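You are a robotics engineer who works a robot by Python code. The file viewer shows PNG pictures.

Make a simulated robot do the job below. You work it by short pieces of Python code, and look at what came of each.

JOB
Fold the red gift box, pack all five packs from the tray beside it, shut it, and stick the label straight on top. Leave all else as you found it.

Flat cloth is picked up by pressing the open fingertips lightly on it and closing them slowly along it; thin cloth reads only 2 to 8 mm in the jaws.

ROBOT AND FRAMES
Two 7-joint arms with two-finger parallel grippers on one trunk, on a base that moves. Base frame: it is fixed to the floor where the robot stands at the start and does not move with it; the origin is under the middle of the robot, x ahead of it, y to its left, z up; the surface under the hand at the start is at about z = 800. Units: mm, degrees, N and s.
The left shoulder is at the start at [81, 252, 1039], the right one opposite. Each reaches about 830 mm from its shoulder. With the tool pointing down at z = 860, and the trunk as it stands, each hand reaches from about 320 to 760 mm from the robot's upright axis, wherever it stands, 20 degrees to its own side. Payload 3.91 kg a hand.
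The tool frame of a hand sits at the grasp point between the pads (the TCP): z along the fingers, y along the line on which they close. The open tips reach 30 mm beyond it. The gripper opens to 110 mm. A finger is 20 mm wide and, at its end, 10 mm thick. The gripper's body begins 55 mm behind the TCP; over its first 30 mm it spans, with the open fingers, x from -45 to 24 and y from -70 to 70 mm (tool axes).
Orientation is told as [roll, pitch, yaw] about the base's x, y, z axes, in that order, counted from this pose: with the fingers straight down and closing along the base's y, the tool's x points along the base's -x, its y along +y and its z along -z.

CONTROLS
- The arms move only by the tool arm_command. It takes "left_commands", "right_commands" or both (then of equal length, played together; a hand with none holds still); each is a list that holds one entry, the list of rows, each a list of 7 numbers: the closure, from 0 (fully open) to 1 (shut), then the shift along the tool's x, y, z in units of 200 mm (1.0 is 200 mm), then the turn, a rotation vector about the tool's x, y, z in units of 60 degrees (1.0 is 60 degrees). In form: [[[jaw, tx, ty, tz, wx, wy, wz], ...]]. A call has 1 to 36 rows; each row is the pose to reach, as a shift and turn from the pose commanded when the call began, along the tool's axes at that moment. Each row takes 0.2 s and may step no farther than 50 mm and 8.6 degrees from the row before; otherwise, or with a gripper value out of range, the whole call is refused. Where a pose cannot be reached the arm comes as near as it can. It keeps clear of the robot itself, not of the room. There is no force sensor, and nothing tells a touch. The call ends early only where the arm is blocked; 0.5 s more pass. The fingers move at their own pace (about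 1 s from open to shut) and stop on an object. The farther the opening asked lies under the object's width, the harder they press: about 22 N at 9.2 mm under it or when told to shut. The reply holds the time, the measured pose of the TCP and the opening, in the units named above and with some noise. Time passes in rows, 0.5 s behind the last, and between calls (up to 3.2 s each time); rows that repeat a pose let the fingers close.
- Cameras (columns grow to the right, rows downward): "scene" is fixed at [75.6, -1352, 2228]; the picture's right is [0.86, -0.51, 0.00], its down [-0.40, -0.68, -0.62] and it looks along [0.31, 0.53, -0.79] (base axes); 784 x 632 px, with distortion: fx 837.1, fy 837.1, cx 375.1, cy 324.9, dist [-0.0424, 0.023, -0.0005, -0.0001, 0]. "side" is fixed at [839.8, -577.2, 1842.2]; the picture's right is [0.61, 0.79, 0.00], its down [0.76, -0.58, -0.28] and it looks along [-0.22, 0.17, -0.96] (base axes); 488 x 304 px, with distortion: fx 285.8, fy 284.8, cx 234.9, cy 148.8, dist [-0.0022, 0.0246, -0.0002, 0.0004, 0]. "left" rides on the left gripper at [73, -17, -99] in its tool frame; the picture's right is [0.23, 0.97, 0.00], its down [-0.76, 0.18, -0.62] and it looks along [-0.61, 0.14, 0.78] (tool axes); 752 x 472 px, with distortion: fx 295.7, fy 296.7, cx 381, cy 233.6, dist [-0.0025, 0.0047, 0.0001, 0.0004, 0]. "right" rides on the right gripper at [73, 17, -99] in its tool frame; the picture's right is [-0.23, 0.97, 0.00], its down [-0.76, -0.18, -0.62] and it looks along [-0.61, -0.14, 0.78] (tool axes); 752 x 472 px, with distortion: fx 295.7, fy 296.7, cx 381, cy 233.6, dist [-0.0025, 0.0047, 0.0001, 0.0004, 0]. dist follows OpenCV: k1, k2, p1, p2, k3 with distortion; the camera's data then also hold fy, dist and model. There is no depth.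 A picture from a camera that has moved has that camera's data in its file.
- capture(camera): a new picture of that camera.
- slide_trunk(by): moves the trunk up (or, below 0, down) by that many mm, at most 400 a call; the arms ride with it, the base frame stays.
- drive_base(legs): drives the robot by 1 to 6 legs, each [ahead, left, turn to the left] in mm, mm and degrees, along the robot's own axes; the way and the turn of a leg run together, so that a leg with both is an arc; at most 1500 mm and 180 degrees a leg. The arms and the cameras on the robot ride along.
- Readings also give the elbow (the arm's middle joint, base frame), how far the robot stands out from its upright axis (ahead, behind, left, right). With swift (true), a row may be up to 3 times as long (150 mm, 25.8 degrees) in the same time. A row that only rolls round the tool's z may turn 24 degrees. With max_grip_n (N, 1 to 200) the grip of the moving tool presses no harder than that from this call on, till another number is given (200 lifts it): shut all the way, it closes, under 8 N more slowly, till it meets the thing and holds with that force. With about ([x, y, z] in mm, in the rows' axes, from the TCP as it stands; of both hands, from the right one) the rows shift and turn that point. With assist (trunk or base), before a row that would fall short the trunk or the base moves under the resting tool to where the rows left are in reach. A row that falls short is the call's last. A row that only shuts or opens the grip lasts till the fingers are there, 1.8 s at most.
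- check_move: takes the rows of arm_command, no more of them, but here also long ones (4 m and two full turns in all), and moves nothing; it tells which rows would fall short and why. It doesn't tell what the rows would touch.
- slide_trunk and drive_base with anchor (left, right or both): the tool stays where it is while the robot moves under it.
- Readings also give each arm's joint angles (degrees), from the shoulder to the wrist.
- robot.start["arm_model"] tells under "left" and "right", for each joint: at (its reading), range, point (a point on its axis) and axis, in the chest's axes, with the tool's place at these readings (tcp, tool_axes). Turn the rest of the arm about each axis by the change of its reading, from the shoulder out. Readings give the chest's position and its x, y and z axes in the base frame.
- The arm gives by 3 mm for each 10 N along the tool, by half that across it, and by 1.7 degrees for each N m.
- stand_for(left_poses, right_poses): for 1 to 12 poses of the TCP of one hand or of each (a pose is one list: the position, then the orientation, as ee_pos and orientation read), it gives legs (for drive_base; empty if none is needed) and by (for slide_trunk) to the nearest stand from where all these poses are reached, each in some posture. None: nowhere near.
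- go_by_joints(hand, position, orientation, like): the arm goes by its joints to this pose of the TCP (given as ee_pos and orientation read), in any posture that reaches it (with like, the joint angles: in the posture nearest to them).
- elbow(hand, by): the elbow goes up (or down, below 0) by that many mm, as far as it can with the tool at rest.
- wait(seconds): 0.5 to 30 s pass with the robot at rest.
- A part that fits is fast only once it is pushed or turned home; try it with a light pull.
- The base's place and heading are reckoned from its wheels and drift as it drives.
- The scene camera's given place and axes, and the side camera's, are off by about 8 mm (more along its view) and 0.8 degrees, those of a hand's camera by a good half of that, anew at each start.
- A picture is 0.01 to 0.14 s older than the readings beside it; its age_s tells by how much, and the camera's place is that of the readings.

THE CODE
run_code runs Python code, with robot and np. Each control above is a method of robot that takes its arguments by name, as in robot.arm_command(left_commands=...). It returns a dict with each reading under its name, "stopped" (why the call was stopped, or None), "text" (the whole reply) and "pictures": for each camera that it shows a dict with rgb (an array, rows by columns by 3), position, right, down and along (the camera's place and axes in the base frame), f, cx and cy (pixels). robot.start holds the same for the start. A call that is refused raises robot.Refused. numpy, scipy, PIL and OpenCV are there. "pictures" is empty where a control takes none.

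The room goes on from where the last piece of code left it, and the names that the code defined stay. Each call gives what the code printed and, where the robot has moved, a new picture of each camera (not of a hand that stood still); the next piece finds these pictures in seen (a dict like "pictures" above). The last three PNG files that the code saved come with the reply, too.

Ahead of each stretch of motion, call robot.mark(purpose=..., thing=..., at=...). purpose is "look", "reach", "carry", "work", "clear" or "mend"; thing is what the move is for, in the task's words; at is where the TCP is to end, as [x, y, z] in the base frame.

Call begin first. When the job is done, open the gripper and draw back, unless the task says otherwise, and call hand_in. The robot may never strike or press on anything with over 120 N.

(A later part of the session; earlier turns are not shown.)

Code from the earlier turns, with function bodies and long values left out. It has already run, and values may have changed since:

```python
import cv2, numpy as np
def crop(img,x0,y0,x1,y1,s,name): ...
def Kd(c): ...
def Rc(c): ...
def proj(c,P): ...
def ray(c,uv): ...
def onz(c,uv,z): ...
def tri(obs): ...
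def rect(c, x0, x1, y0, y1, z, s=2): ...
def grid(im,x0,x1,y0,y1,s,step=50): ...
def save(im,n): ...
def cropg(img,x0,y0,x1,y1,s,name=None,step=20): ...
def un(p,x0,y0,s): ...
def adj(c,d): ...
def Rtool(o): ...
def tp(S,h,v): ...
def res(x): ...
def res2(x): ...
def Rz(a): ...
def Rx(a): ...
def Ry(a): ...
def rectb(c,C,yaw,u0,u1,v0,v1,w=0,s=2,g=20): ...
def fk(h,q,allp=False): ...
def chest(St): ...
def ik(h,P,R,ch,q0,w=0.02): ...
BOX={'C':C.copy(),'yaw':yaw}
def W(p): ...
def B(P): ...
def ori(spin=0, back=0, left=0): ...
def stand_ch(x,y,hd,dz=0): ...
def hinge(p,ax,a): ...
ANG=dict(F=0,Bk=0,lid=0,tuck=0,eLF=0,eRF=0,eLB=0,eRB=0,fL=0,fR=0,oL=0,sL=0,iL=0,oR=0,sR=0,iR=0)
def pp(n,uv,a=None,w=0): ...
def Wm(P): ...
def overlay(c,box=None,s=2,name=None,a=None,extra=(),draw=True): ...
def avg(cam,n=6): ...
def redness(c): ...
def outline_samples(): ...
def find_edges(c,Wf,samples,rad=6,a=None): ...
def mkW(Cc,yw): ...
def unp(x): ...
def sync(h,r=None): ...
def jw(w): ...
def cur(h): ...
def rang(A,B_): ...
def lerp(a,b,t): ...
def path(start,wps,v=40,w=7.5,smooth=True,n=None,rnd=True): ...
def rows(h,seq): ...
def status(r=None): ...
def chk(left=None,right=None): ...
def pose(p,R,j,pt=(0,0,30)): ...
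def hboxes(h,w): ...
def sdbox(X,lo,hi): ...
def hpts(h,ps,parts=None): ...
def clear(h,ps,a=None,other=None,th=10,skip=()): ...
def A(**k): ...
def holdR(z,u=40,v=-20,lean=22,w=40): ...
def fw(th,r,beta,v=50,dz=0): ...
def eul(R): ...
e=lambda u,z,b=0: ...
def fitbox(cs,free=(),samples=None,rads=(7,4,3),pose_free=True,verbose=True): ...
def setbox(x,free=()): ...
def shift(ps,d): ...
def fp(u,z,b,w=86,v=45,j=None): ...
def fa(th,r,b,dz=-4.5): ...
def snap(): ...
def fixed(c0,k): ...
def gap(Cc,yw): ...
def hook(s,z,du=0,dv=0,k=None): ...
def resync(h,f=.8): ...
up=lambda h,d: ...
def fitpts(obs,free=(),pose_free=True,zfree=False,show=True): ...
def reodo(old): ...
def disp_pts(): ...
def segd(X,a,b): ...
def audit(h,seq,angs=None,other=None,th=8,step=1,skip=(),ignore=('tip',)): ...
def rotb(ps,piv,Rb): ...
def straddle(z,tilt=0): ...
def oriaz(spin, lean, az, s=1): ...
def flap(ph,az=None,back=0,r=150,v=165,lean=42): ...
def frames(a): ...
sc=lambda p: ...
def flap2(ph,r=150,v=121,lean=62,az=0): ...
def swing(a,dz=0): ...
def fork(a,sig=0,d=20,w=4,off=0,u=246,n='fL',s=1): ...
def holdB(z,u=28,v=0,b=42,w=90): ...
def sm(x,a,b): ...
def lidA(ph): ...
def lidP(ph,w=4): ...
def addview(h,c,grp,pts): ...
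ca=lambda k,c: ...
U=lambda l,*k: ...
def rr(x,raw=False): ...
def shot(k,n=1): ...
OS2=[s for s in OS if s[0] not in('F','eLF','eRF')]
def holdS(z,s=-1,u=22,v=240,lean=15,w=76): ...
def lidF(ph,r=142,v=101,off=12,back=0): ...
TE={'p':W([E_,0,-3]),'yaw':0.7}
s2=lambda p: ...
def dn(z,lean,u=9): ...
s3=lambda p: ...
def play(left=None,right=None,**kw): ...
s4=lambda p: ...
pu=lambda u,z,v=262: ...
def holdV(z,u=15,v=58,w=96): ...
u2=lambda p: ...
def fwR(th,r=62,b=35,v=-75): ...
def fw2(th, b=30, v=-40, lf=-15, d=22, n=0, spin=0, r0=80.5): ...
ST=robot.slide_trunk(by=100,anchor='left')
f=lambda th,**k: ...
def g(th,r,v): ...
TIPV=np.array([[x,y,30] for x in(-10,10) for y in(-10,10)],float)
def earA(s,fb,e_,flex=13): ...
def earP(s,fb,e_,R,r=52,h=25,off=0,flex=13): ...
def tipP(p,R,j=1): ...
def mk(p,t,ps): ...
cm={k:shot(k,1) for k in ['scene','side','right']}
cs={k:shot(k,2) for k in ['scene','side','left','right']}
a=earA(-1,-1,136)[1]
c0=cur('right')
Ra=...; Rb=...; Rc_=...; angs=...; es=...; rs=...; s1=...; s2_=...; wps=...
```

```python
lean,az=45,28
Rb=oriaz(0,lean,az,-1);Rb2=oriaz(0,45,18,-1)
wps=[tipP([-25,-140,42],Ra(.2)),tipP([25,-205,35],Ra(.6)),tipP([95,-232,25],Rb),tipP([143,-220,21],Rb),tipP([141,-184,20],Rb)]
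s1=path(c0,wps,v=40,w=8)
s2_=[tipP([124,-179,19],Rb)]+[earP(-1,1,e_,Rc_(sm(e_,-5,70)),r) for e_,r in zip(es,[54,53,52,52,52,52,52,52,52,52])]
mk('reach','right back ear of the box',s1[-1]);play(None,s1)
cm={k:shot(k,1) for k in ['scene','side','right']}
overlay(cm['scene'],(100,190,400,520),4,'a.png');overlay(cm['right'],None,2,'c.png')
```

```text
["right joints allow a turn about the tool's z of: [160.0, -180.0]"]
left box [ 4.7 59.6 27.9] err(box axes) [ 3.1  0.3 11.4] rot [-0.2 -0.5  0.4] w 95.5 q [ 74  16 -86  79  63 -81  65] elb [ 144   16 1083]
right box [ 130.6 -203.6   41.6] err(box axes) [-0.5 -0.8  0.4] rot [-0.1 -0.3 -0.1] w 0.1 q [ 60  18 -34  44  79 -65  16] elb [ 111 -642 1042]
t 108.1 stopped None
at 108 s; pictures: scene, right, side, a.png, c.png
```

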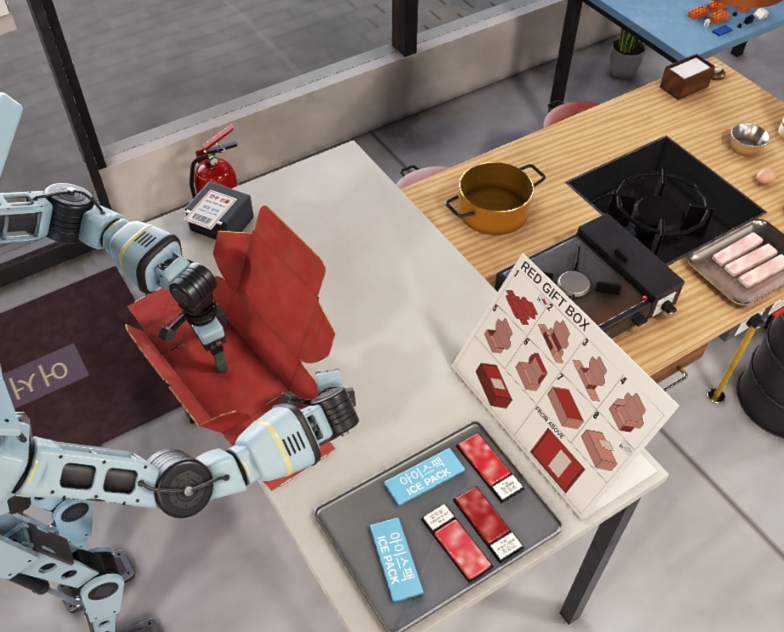

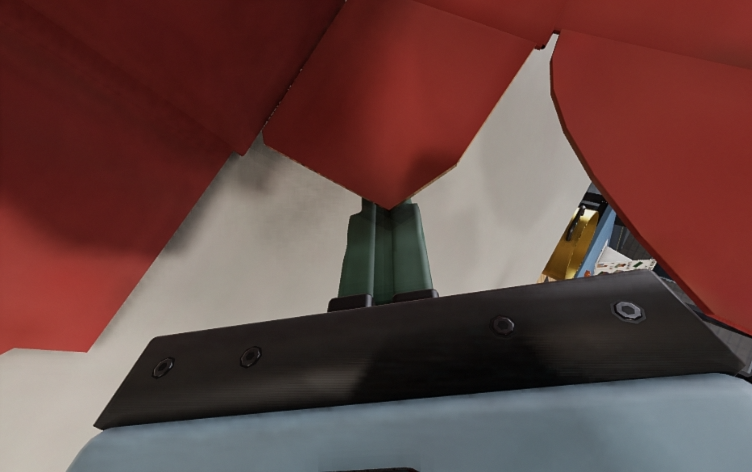

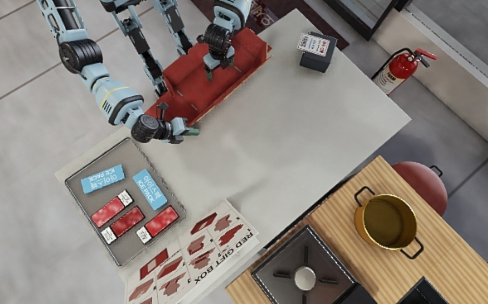

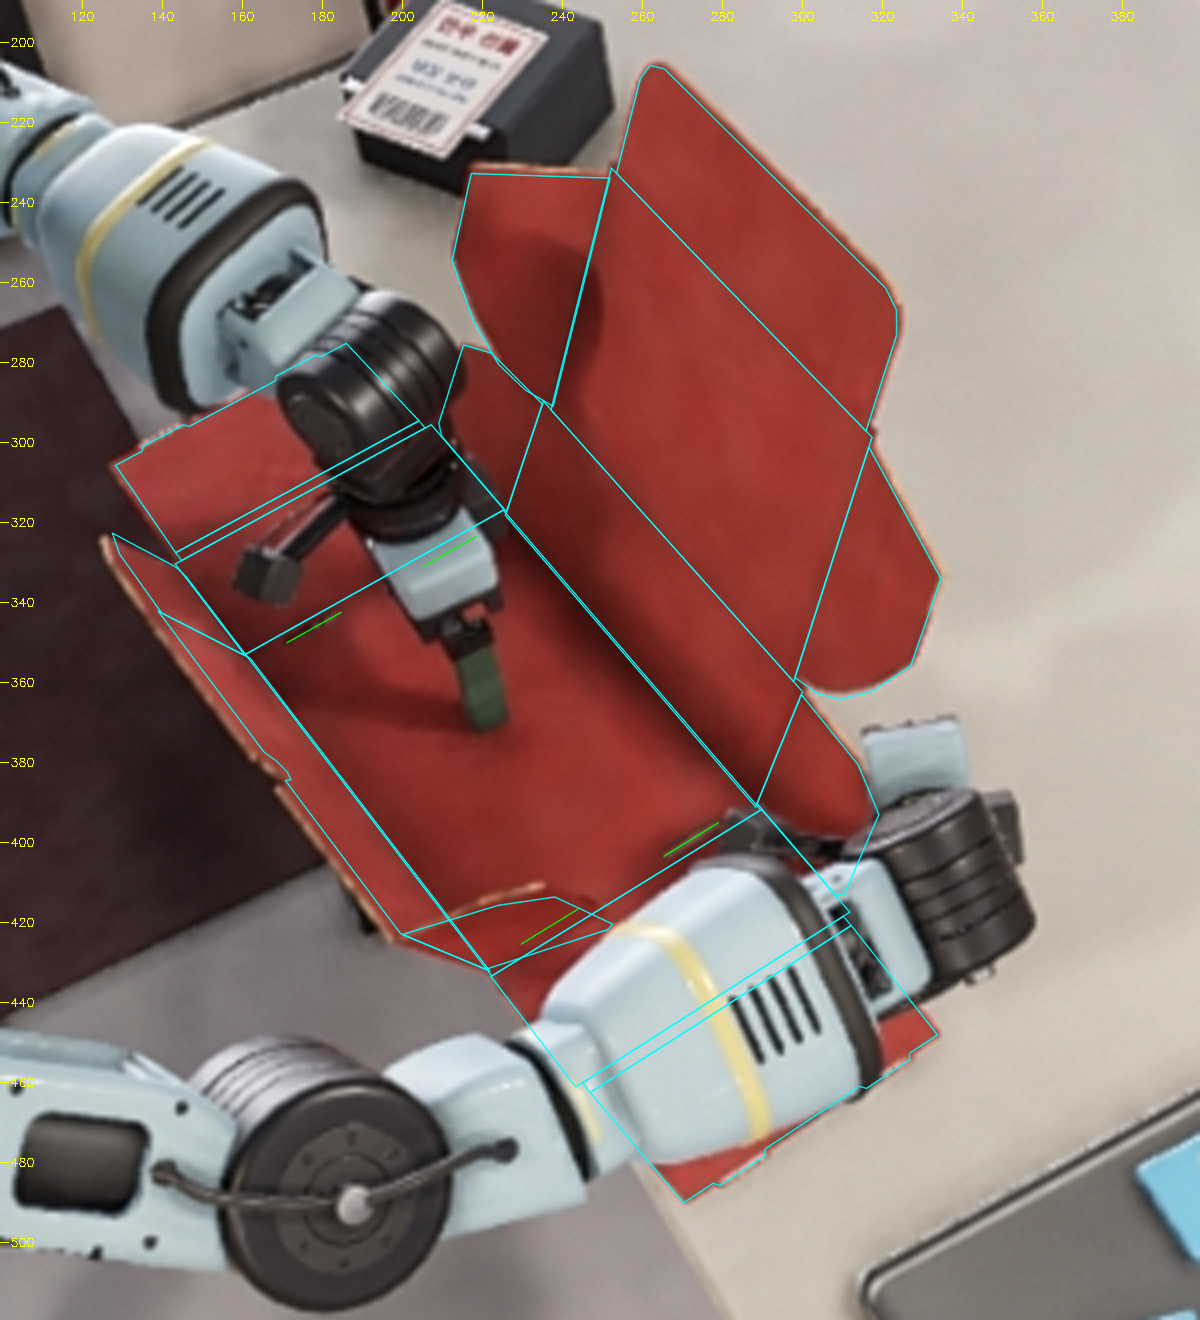

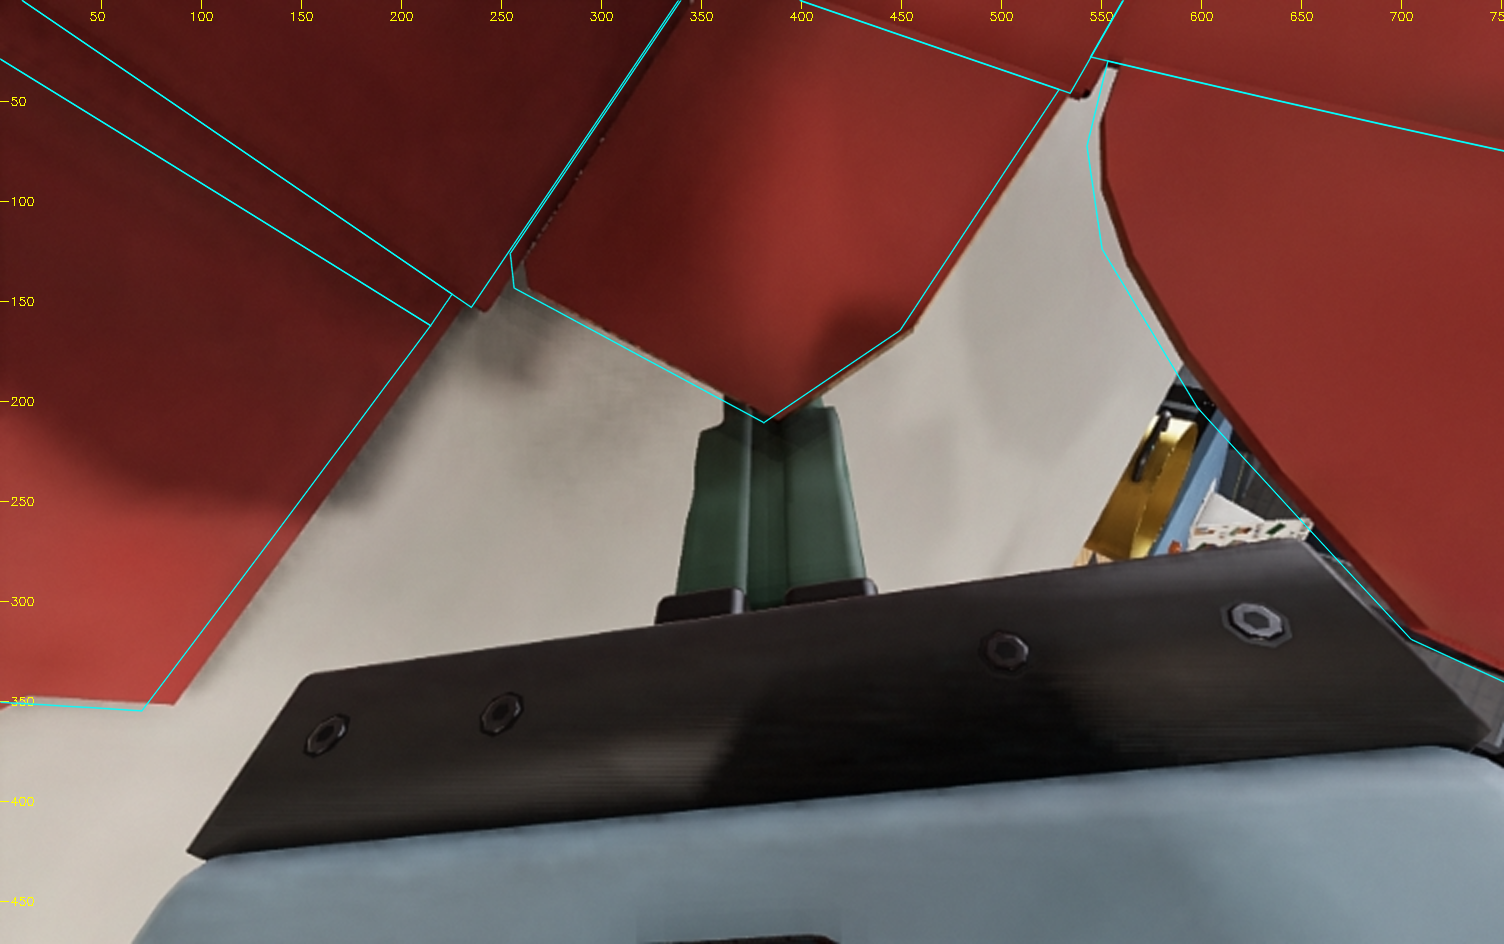

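```python
ANG.update(F=58,eRF=70)
print([{k:v for k,v in clear('right',p,ANG,cur('left'),12,skip=('eRB',)).items() if k!='zmin'} for p in s2_])
mk('work','right back ear of the box',s2_[-1]);play(None,s2_)
cs={k:shot(k,2) for k in ['scene','side','left','right']}
a=earA(-1,1,135)[1]
overlay(cs['scene'],(100,190,400,520),4,'b.png',a);overlay(cs['right'],None,2,'c.png',a);overlay(cs['left'],None,2,'a.png',a)
```

```text
[{}, {}, {}, {}, {}, {}, {}, {}, {}, {}, {}]
["right joints allow a turn about the tool's z of: [160.0, -200.0]"]
left box [ 4.6 59.6 27.9] err(box axes) [ 3.   0.3 11.4] rot [-0.2 -0.5  0.4] w 95.5 q [ 74  16 -86  79  63 -81  65] elb [ 144   16 1083]
right box [  58.7 -110.8   67.2] err(box axes) [0.6 0.5 2.7] rot [ 0.  -0.2 -0.2] w 0.1 q [ 51  22 -39  74  76 -67  32] elb [  70 -663 1005]
t 111.3 stopped None
at 111 s; pictures: scene, right, side, b.png, c.png, a.png
```

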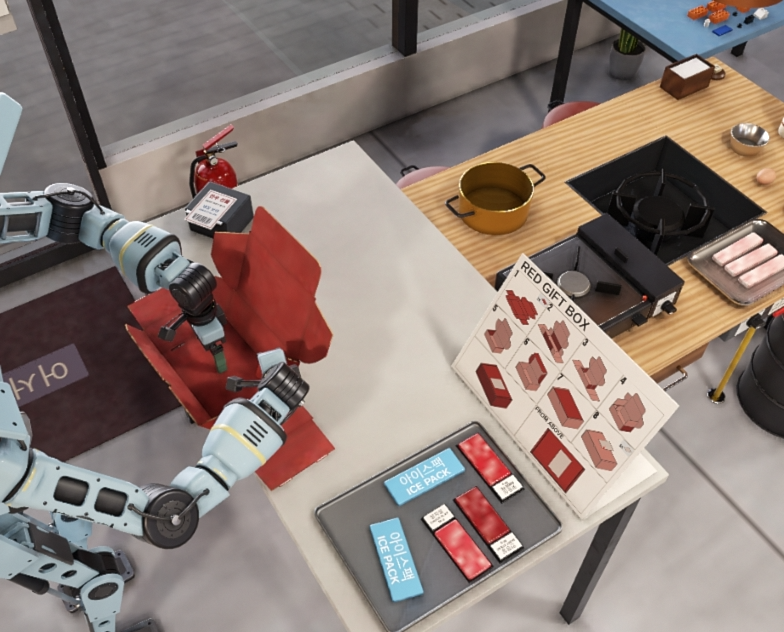

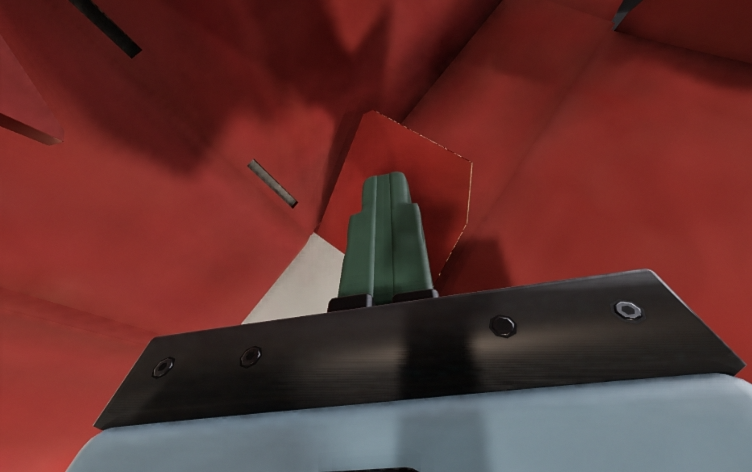

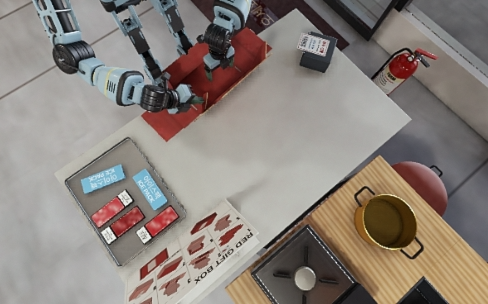

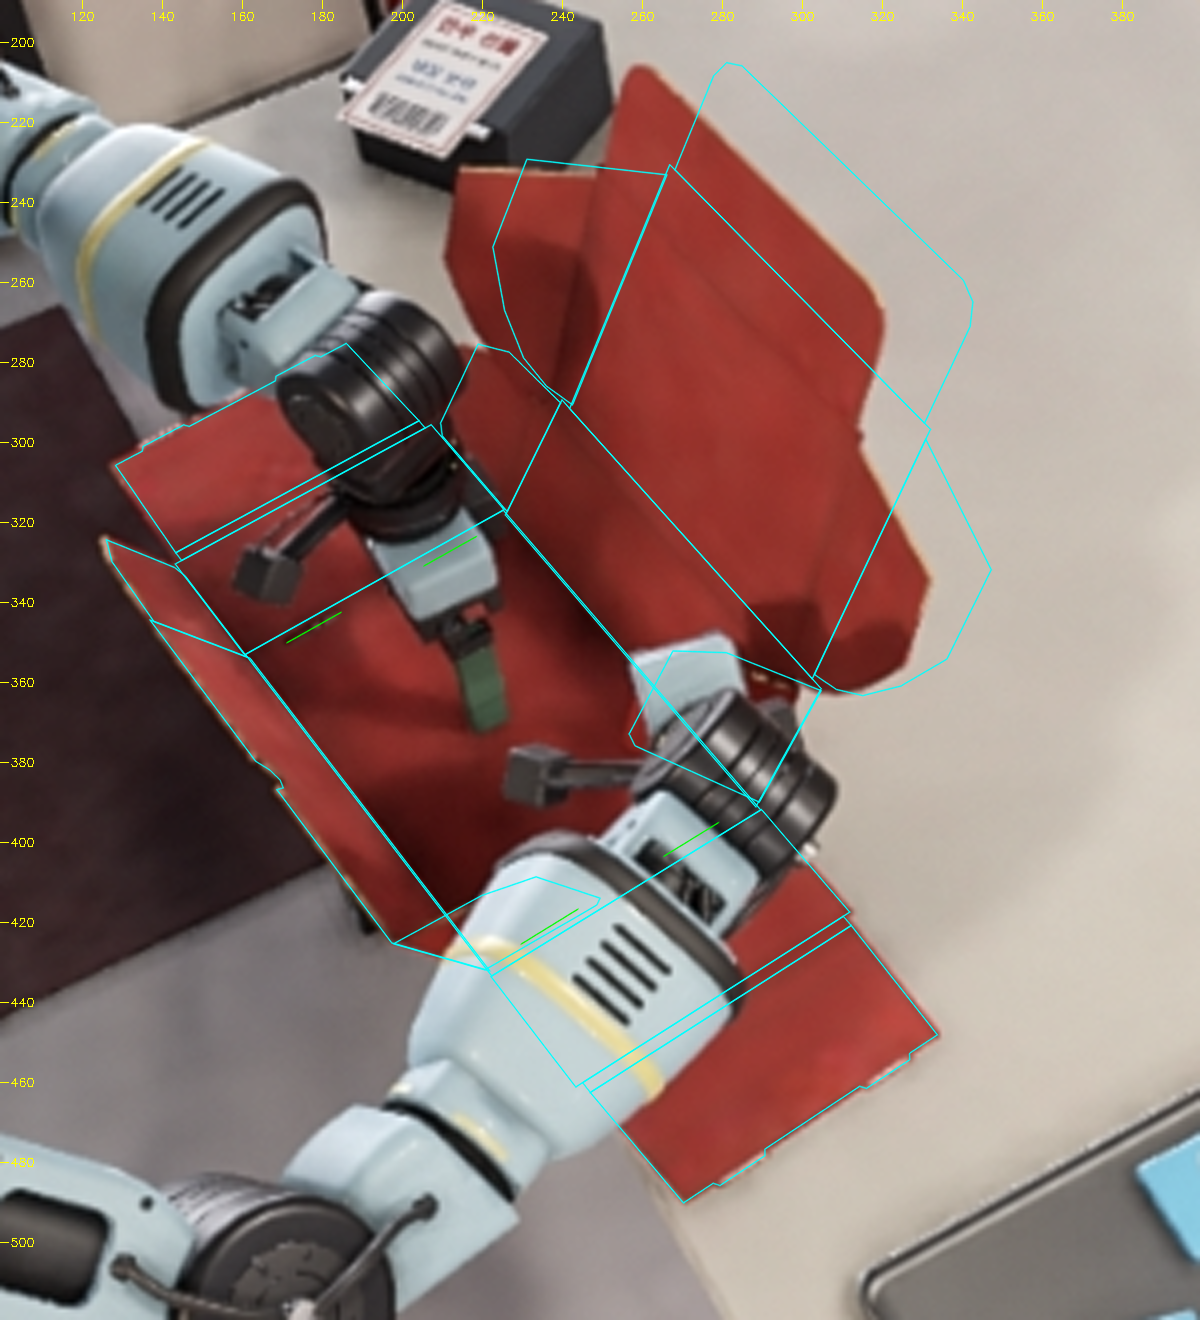

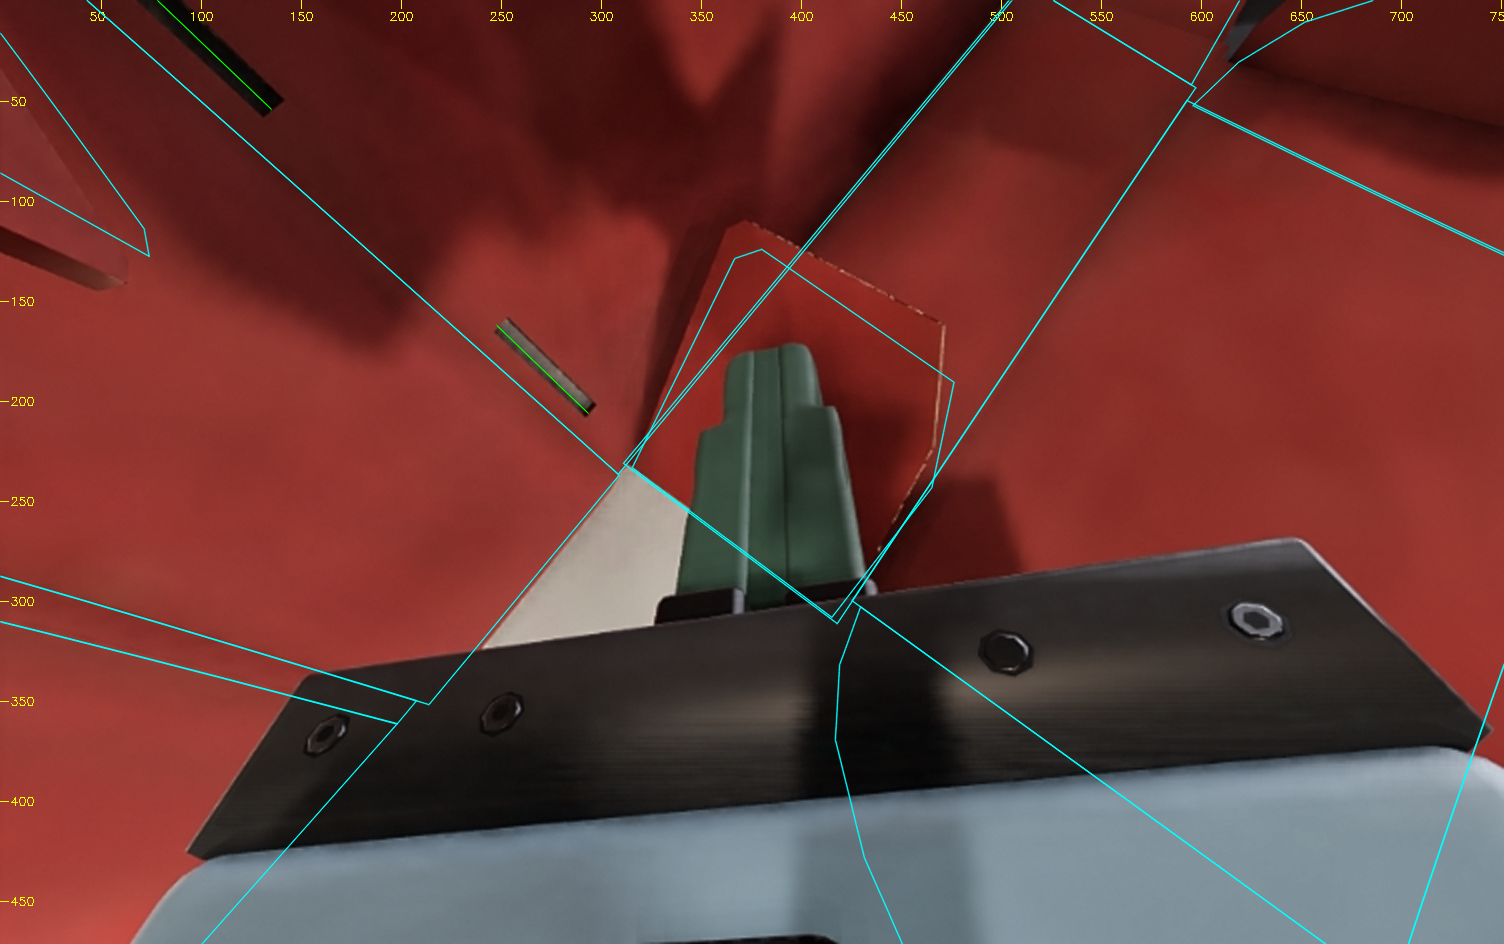

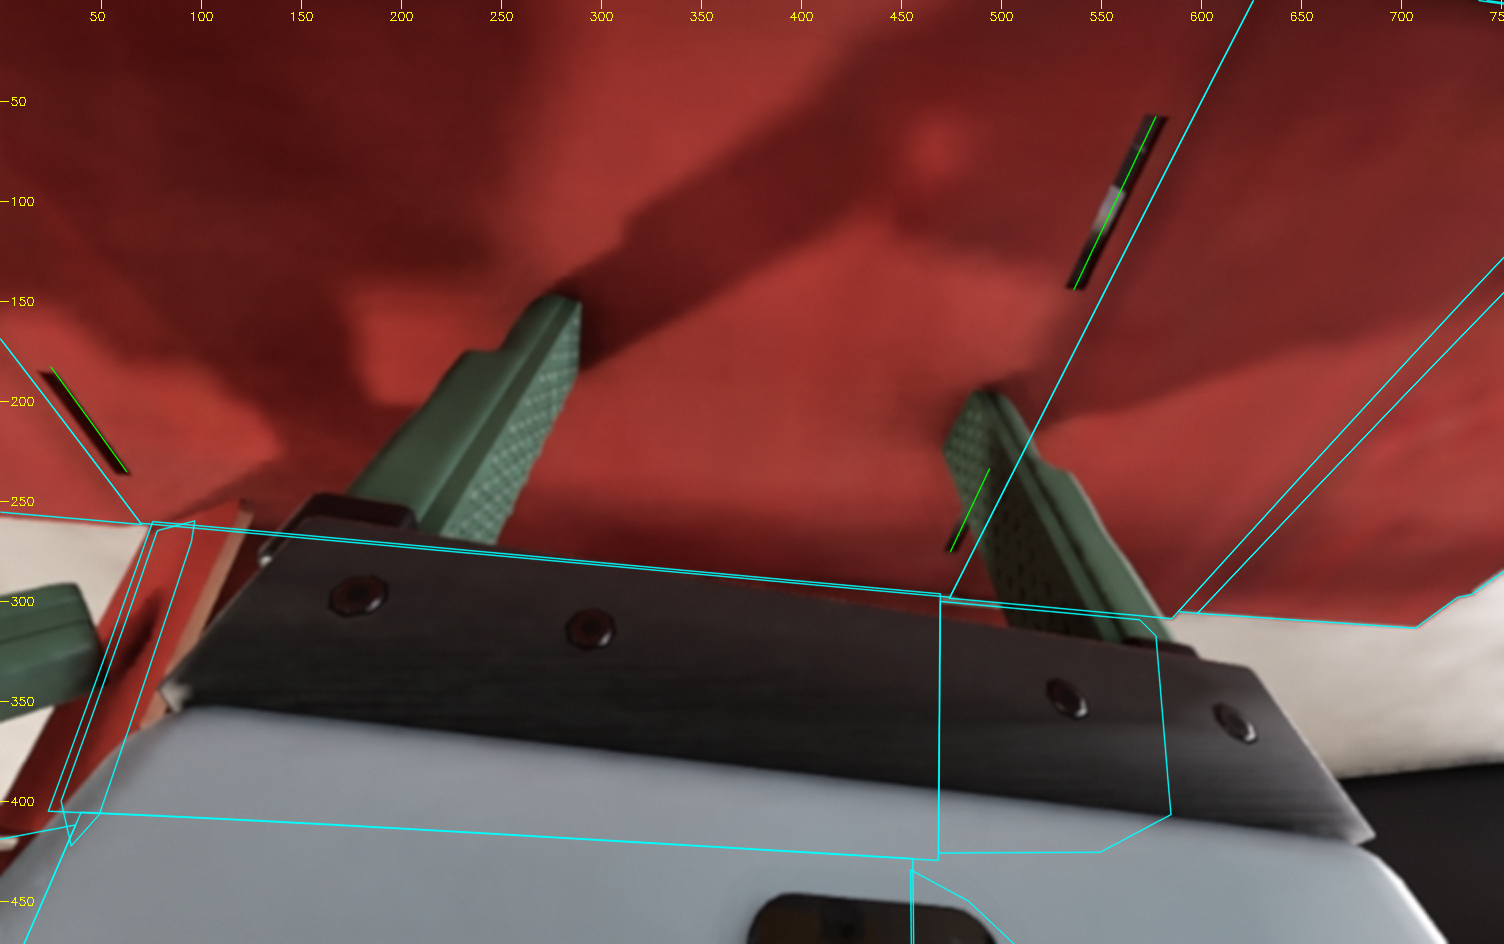

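```python
ANG.update(Bk=64,lid=5,eRB=72)
def ue(v):
    d=Rz(TE['yaw'])@[0,1,0];p=B(TE['p']);db=Rz(-BOX['yaw'])@d
    return p[0]+db[0]/db[1]*(v-p[1])
print([(v,round(ue(v),1)) for v in [-294,-208,-128,0,128,208,294]])
ex=[[TE['p']+Rz(TE['yaw'])@[0,t,0] for t in (-600,500)]]
overlay(cs['side'],(100,0,320,170),6,'a.png',extra=ex);overlay(cs['scene'],(200,400,360,600),6,'b.png',extra=ex)
overlay(cm['right'],None,1,'c.png',extra=ex);0
```

```text
[(-294, np.float64(-85.2)), (-208, np.float64(-75.0)), (-128, np.float64(-65.4)), (0, np.float64(-50.1)), (128, np.float64(-34.8)), (208, np.float64(-25.3)), (294, np.float64(-15.0))]
at 111 s; pictures: a.png, b.png, c.png
```

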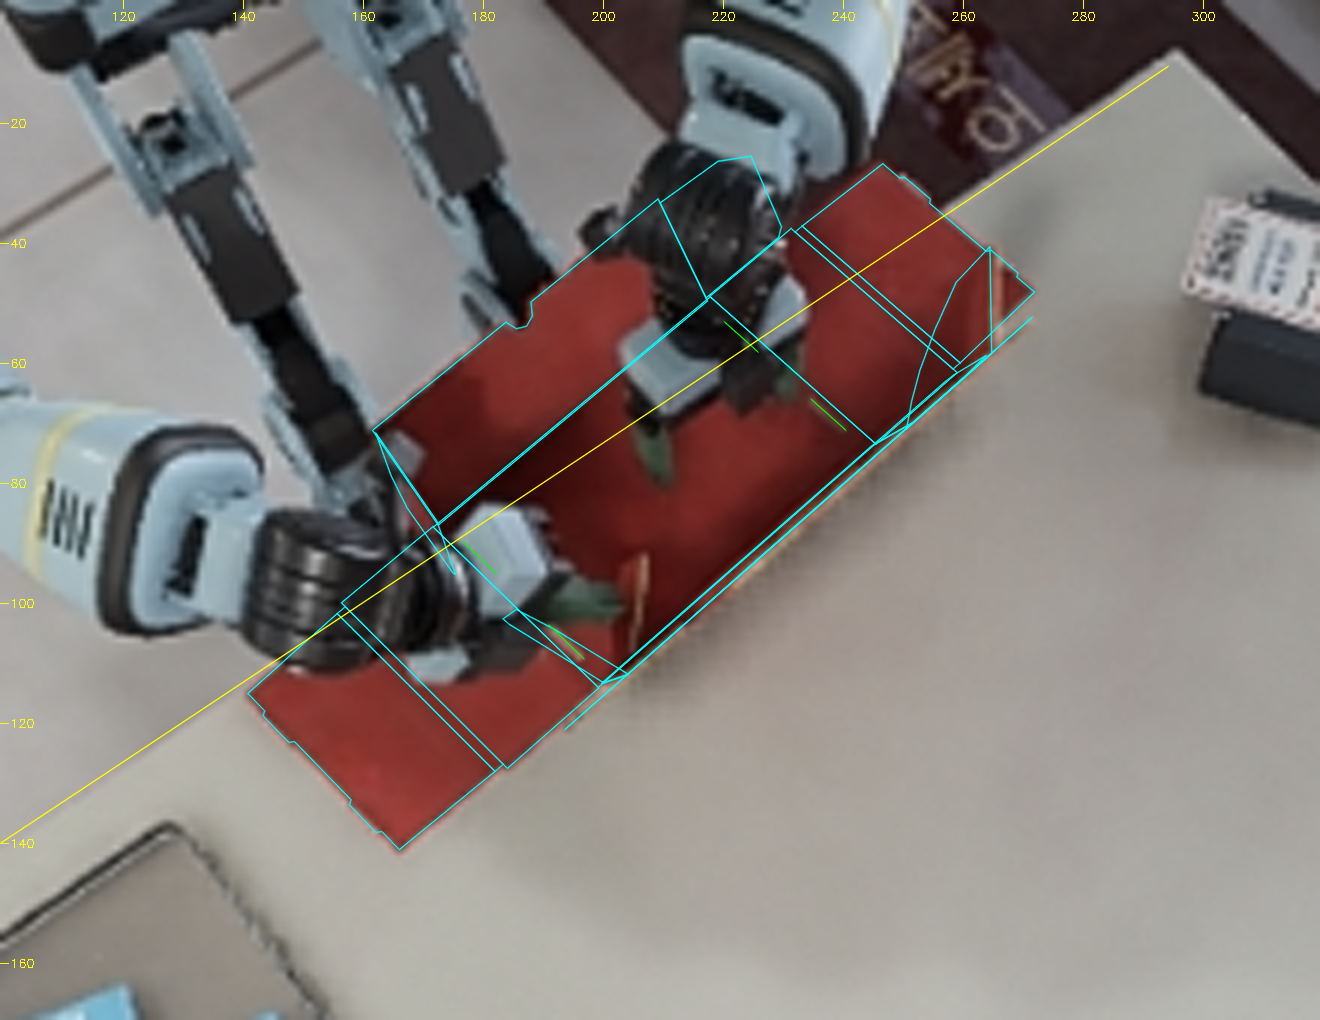

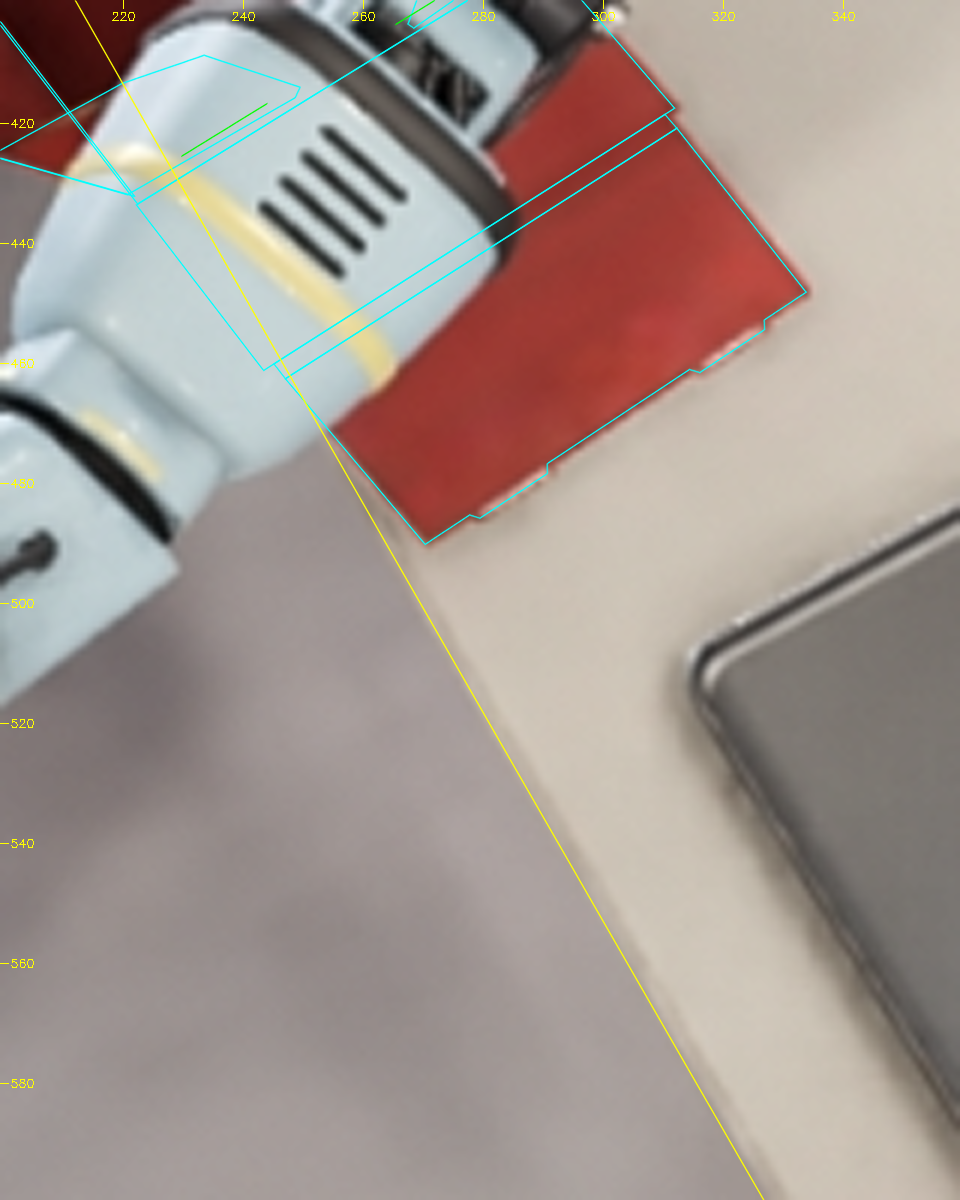

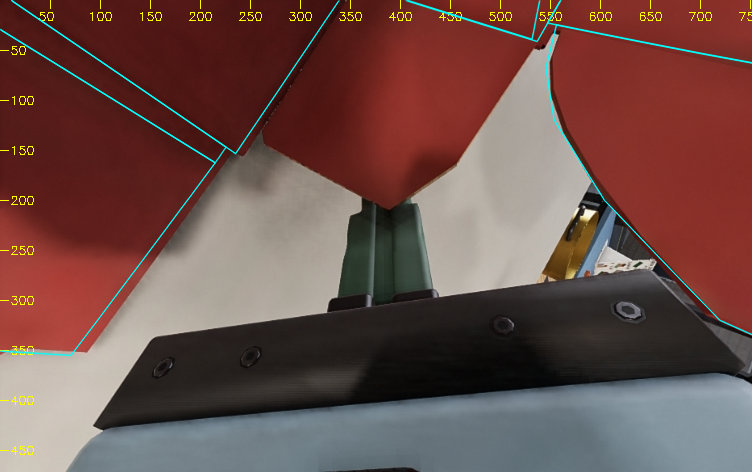

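```python
c0=cur('right');Rh=ori(0,4,-10)
Ra=lambda t: lerp(c0,(c0[0],Rh,1),t)[1]
def lowP(p,R,j=1):
    # put the tip centre above p so that the lowest tip corner is at height p[2]
    dz=((TIPV-[0,0,30])@R.T)[:,2].min();return tipP([p[0],p[1],p[2]-dz],R,j)
wps=[tipP([32,-135,46],Ra(.08)),tipP([35,-205,44],Ra(.45)),lowP([99,-262,16],Ra(.95)),lowP([99,-262,-4.3],Rh)]
s1=path(c0,wps,v=40,w=8)
s2_=path(s1[-1],[lowP([42,-268,-4.3],Rh)],v=16)
hl3=shift(cur('left'),[0,0,8.5])
sL=[cur('left')]*3+[lerp(cur('left'),hl3,.5),hl3]
audit('right',s1+s2_[:1],None,cur('left'),th=10,ignore=('xx',))
chk(sL,s1+s2_)
```

```text
0 ik 0.0 47 elz 1006 {'fin+:eRB': -2.5, 'tip-:eRB': 4.6, 'fin-:eRB': -6.9, 'zmin': 37.5, 'fore': 110}
1 ik 0.0 44 elz 1014 {'tip+:eRB': -4.4, 'fin+:eRB': 4.4, 'tip-:eRB': -1.0, 'zmin': 38.7, 'fore': 138}
2 ik 0.0 41 elz 1035 {'zmin': 38.0, 'fore': 160}
3 ik 0.0 40 elz 1057 {'zmin': 33.0, 'fore': 170}
4 ik 0.0 39 elz 1077 {'zmin': 24.6, 'fore': 172}
5 ik 0.0 39 elz 1089 {'zmin': 10.1, 'fore': 153}
6 ik 0.0 41 elz 1087 {'zmin': -4.3, 'fore': 144}
7 ik 0.0 41 elz 1085 {'tip+:iR': 3.9, 'tip-:iR': 4.2, 'zmin': -4.3, 'fore': 152}
12 rows: every row is in reach
at 111 s; pictures: scene, side
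```

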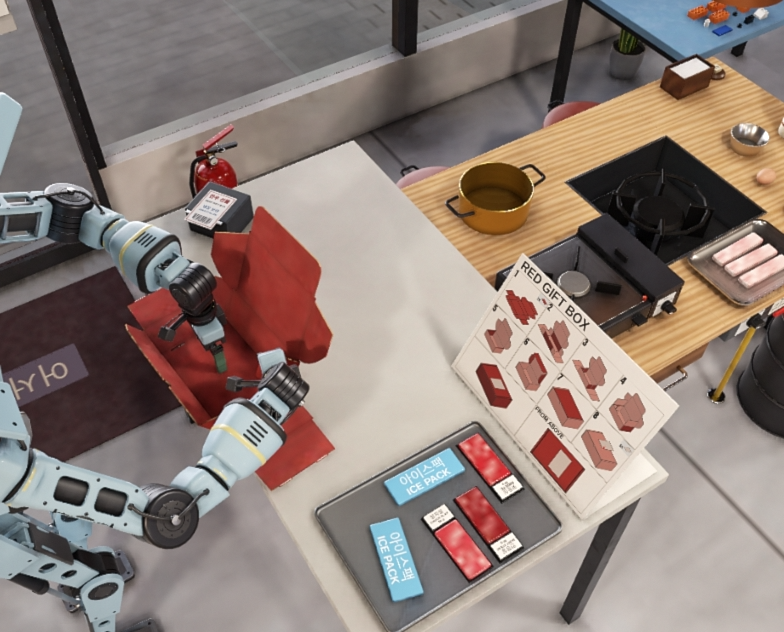

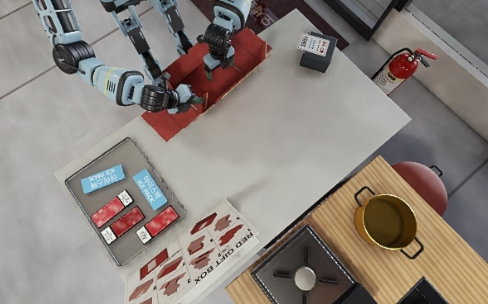

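```python
mk('mend','box blank, to turn it square again',s1[-1]);play(sL,s1)
P=np.array(ST['right_ee_pos']);R=Rtool(ST['right_orientation']);print(np.array([B(P+R@t) for t in TIPV]).round(1))
cs={k:shot(k,2) for k in ['scene','side','left','right']}
overlay(cs['scene'],(100,190,400,520),4,'b.png');overlay(cs['right'],None,2,'c.png')
```

```text
["left joints allow a turn about the tool's z of: [240.0, -140.0]", "right joints allow a turn about the tool's z of: [170.0, -180.0]"]
left box [ 2.  60.8 28.4] err(box axes) [0.4 1.5 3.4] rot [-0.  -0.3 -0. ] w 95.6 q [ 74  17 -86  80  63 -81  65] elb [ 143   17 1083]
right box [  95.3 -268.3   27.9] err(box axes) [-1.6 -1.1  0.3] rot [ 0.1 -0.3  0.2] w 0.1 q [ 68  22 -51  48  60 -78   8] elb [ 127 -654 1069]
t 113.8 stopped None
[[ 107.5 -273.    -2.5]
 [ 107.4 -253.3    1. ]
 [  87.6 -272.8   -4. ]
 [  87.5 -253.1   -0.5]]
at 114 s; pictures: scene, right, side, b.png, c.png
```

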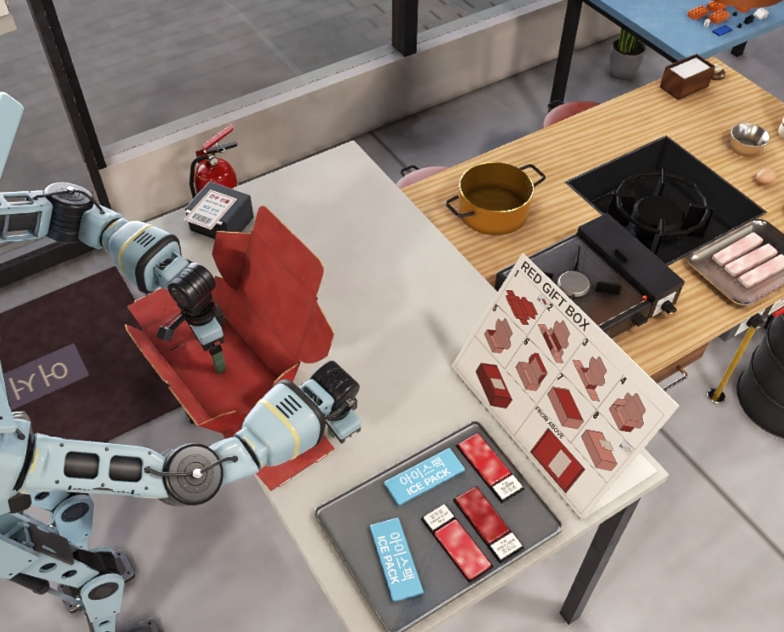

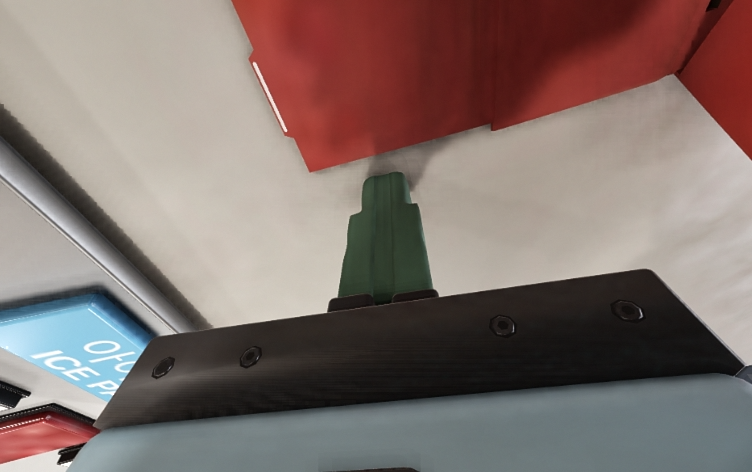

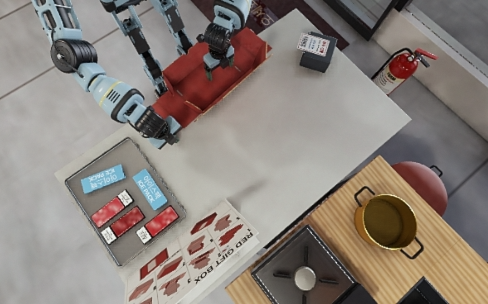

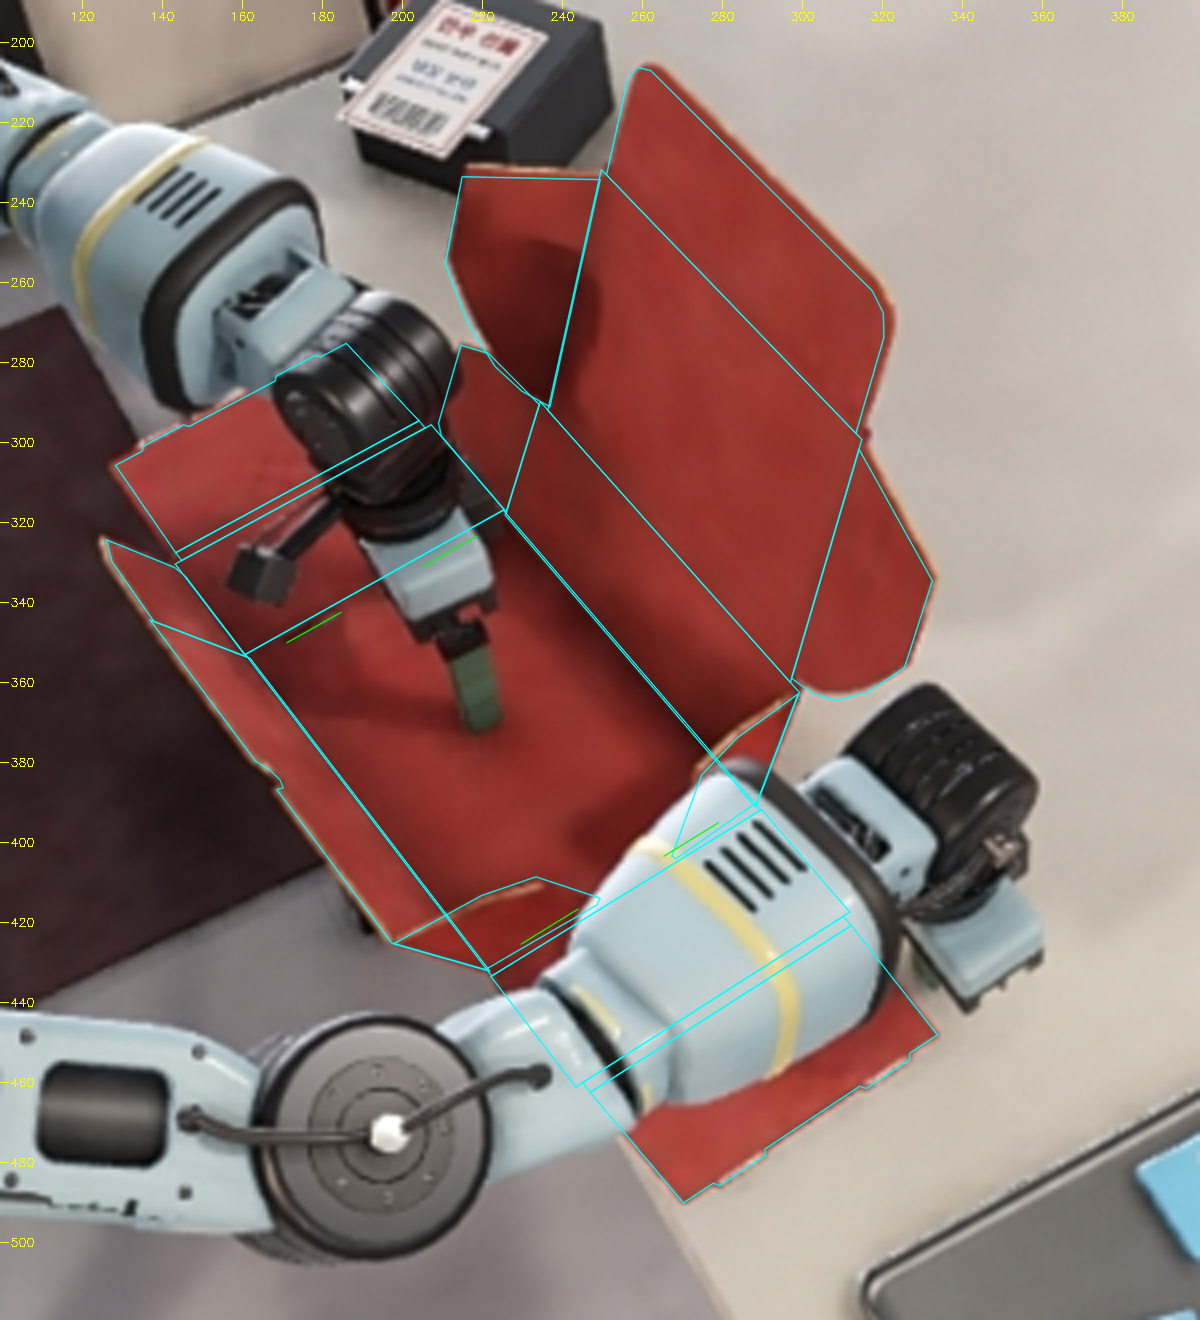

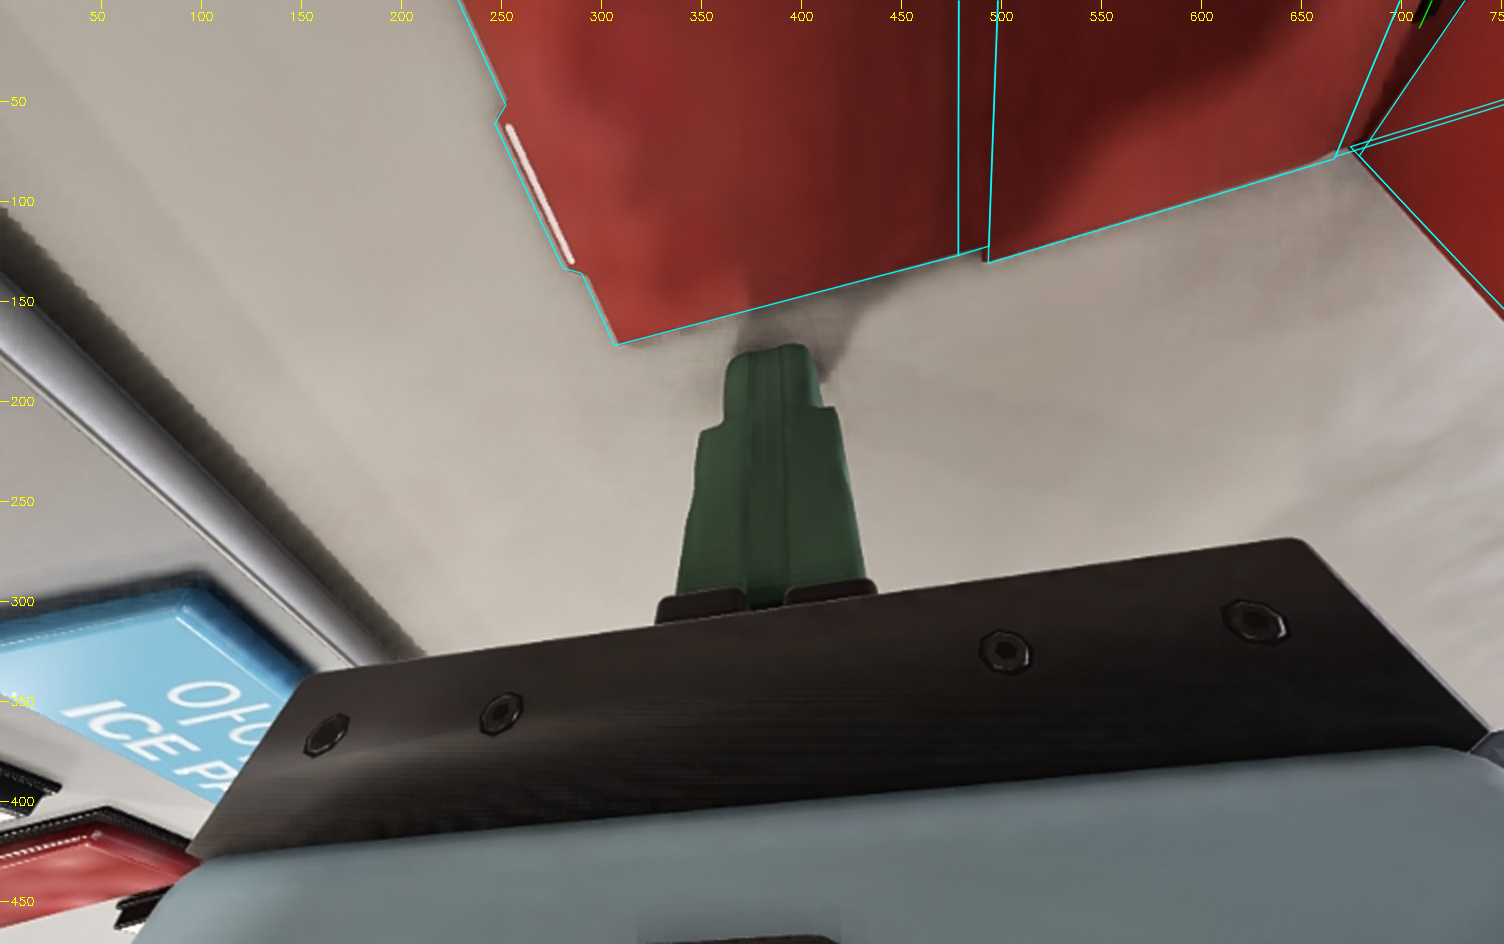

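```python
s2_=[lowP([92,-262,-5.6],Rh)]+path(lowP([92,-262,-5.6],Rh),[lowP([41,-268,-5.6],Rh)],v=16)
mk('mend','box blank, to turn it square again',s2_[-1]);play(None,s2_)
cs={k:shot(k,2) for k in ['scene','side','left','right']}
overlay(cs['scene'],(100,190,400,520),4,'b.png');overlay(cs['right'],None,2,'c.png');overlay(cs['left'],None,2,'a.png');0
```

```text
["right joints allow a turn about the tool's z of: [200.0, -190.0]"]
left box [ 1.6 61.2 28.3] err(box axes) [-0.1  1.9  3.3] rot [-0.  -0.2 -0. ] w 95.6 q [ 74  17 -86  80  63 -81  66] elb [ 143   18 1085]
right box [  37.5 -274.2   27.6] err(box axes) [-1.4 -1.   1.3] rot [-0.  -0.3  0.1] w 0.1 q [ 59  33 -52  70  62 -80  18] elb [  82 -716 1051]
t 115.3 stopped None
at 115 s; pictures: scene, right, side, b.png, c.png, a.png
```

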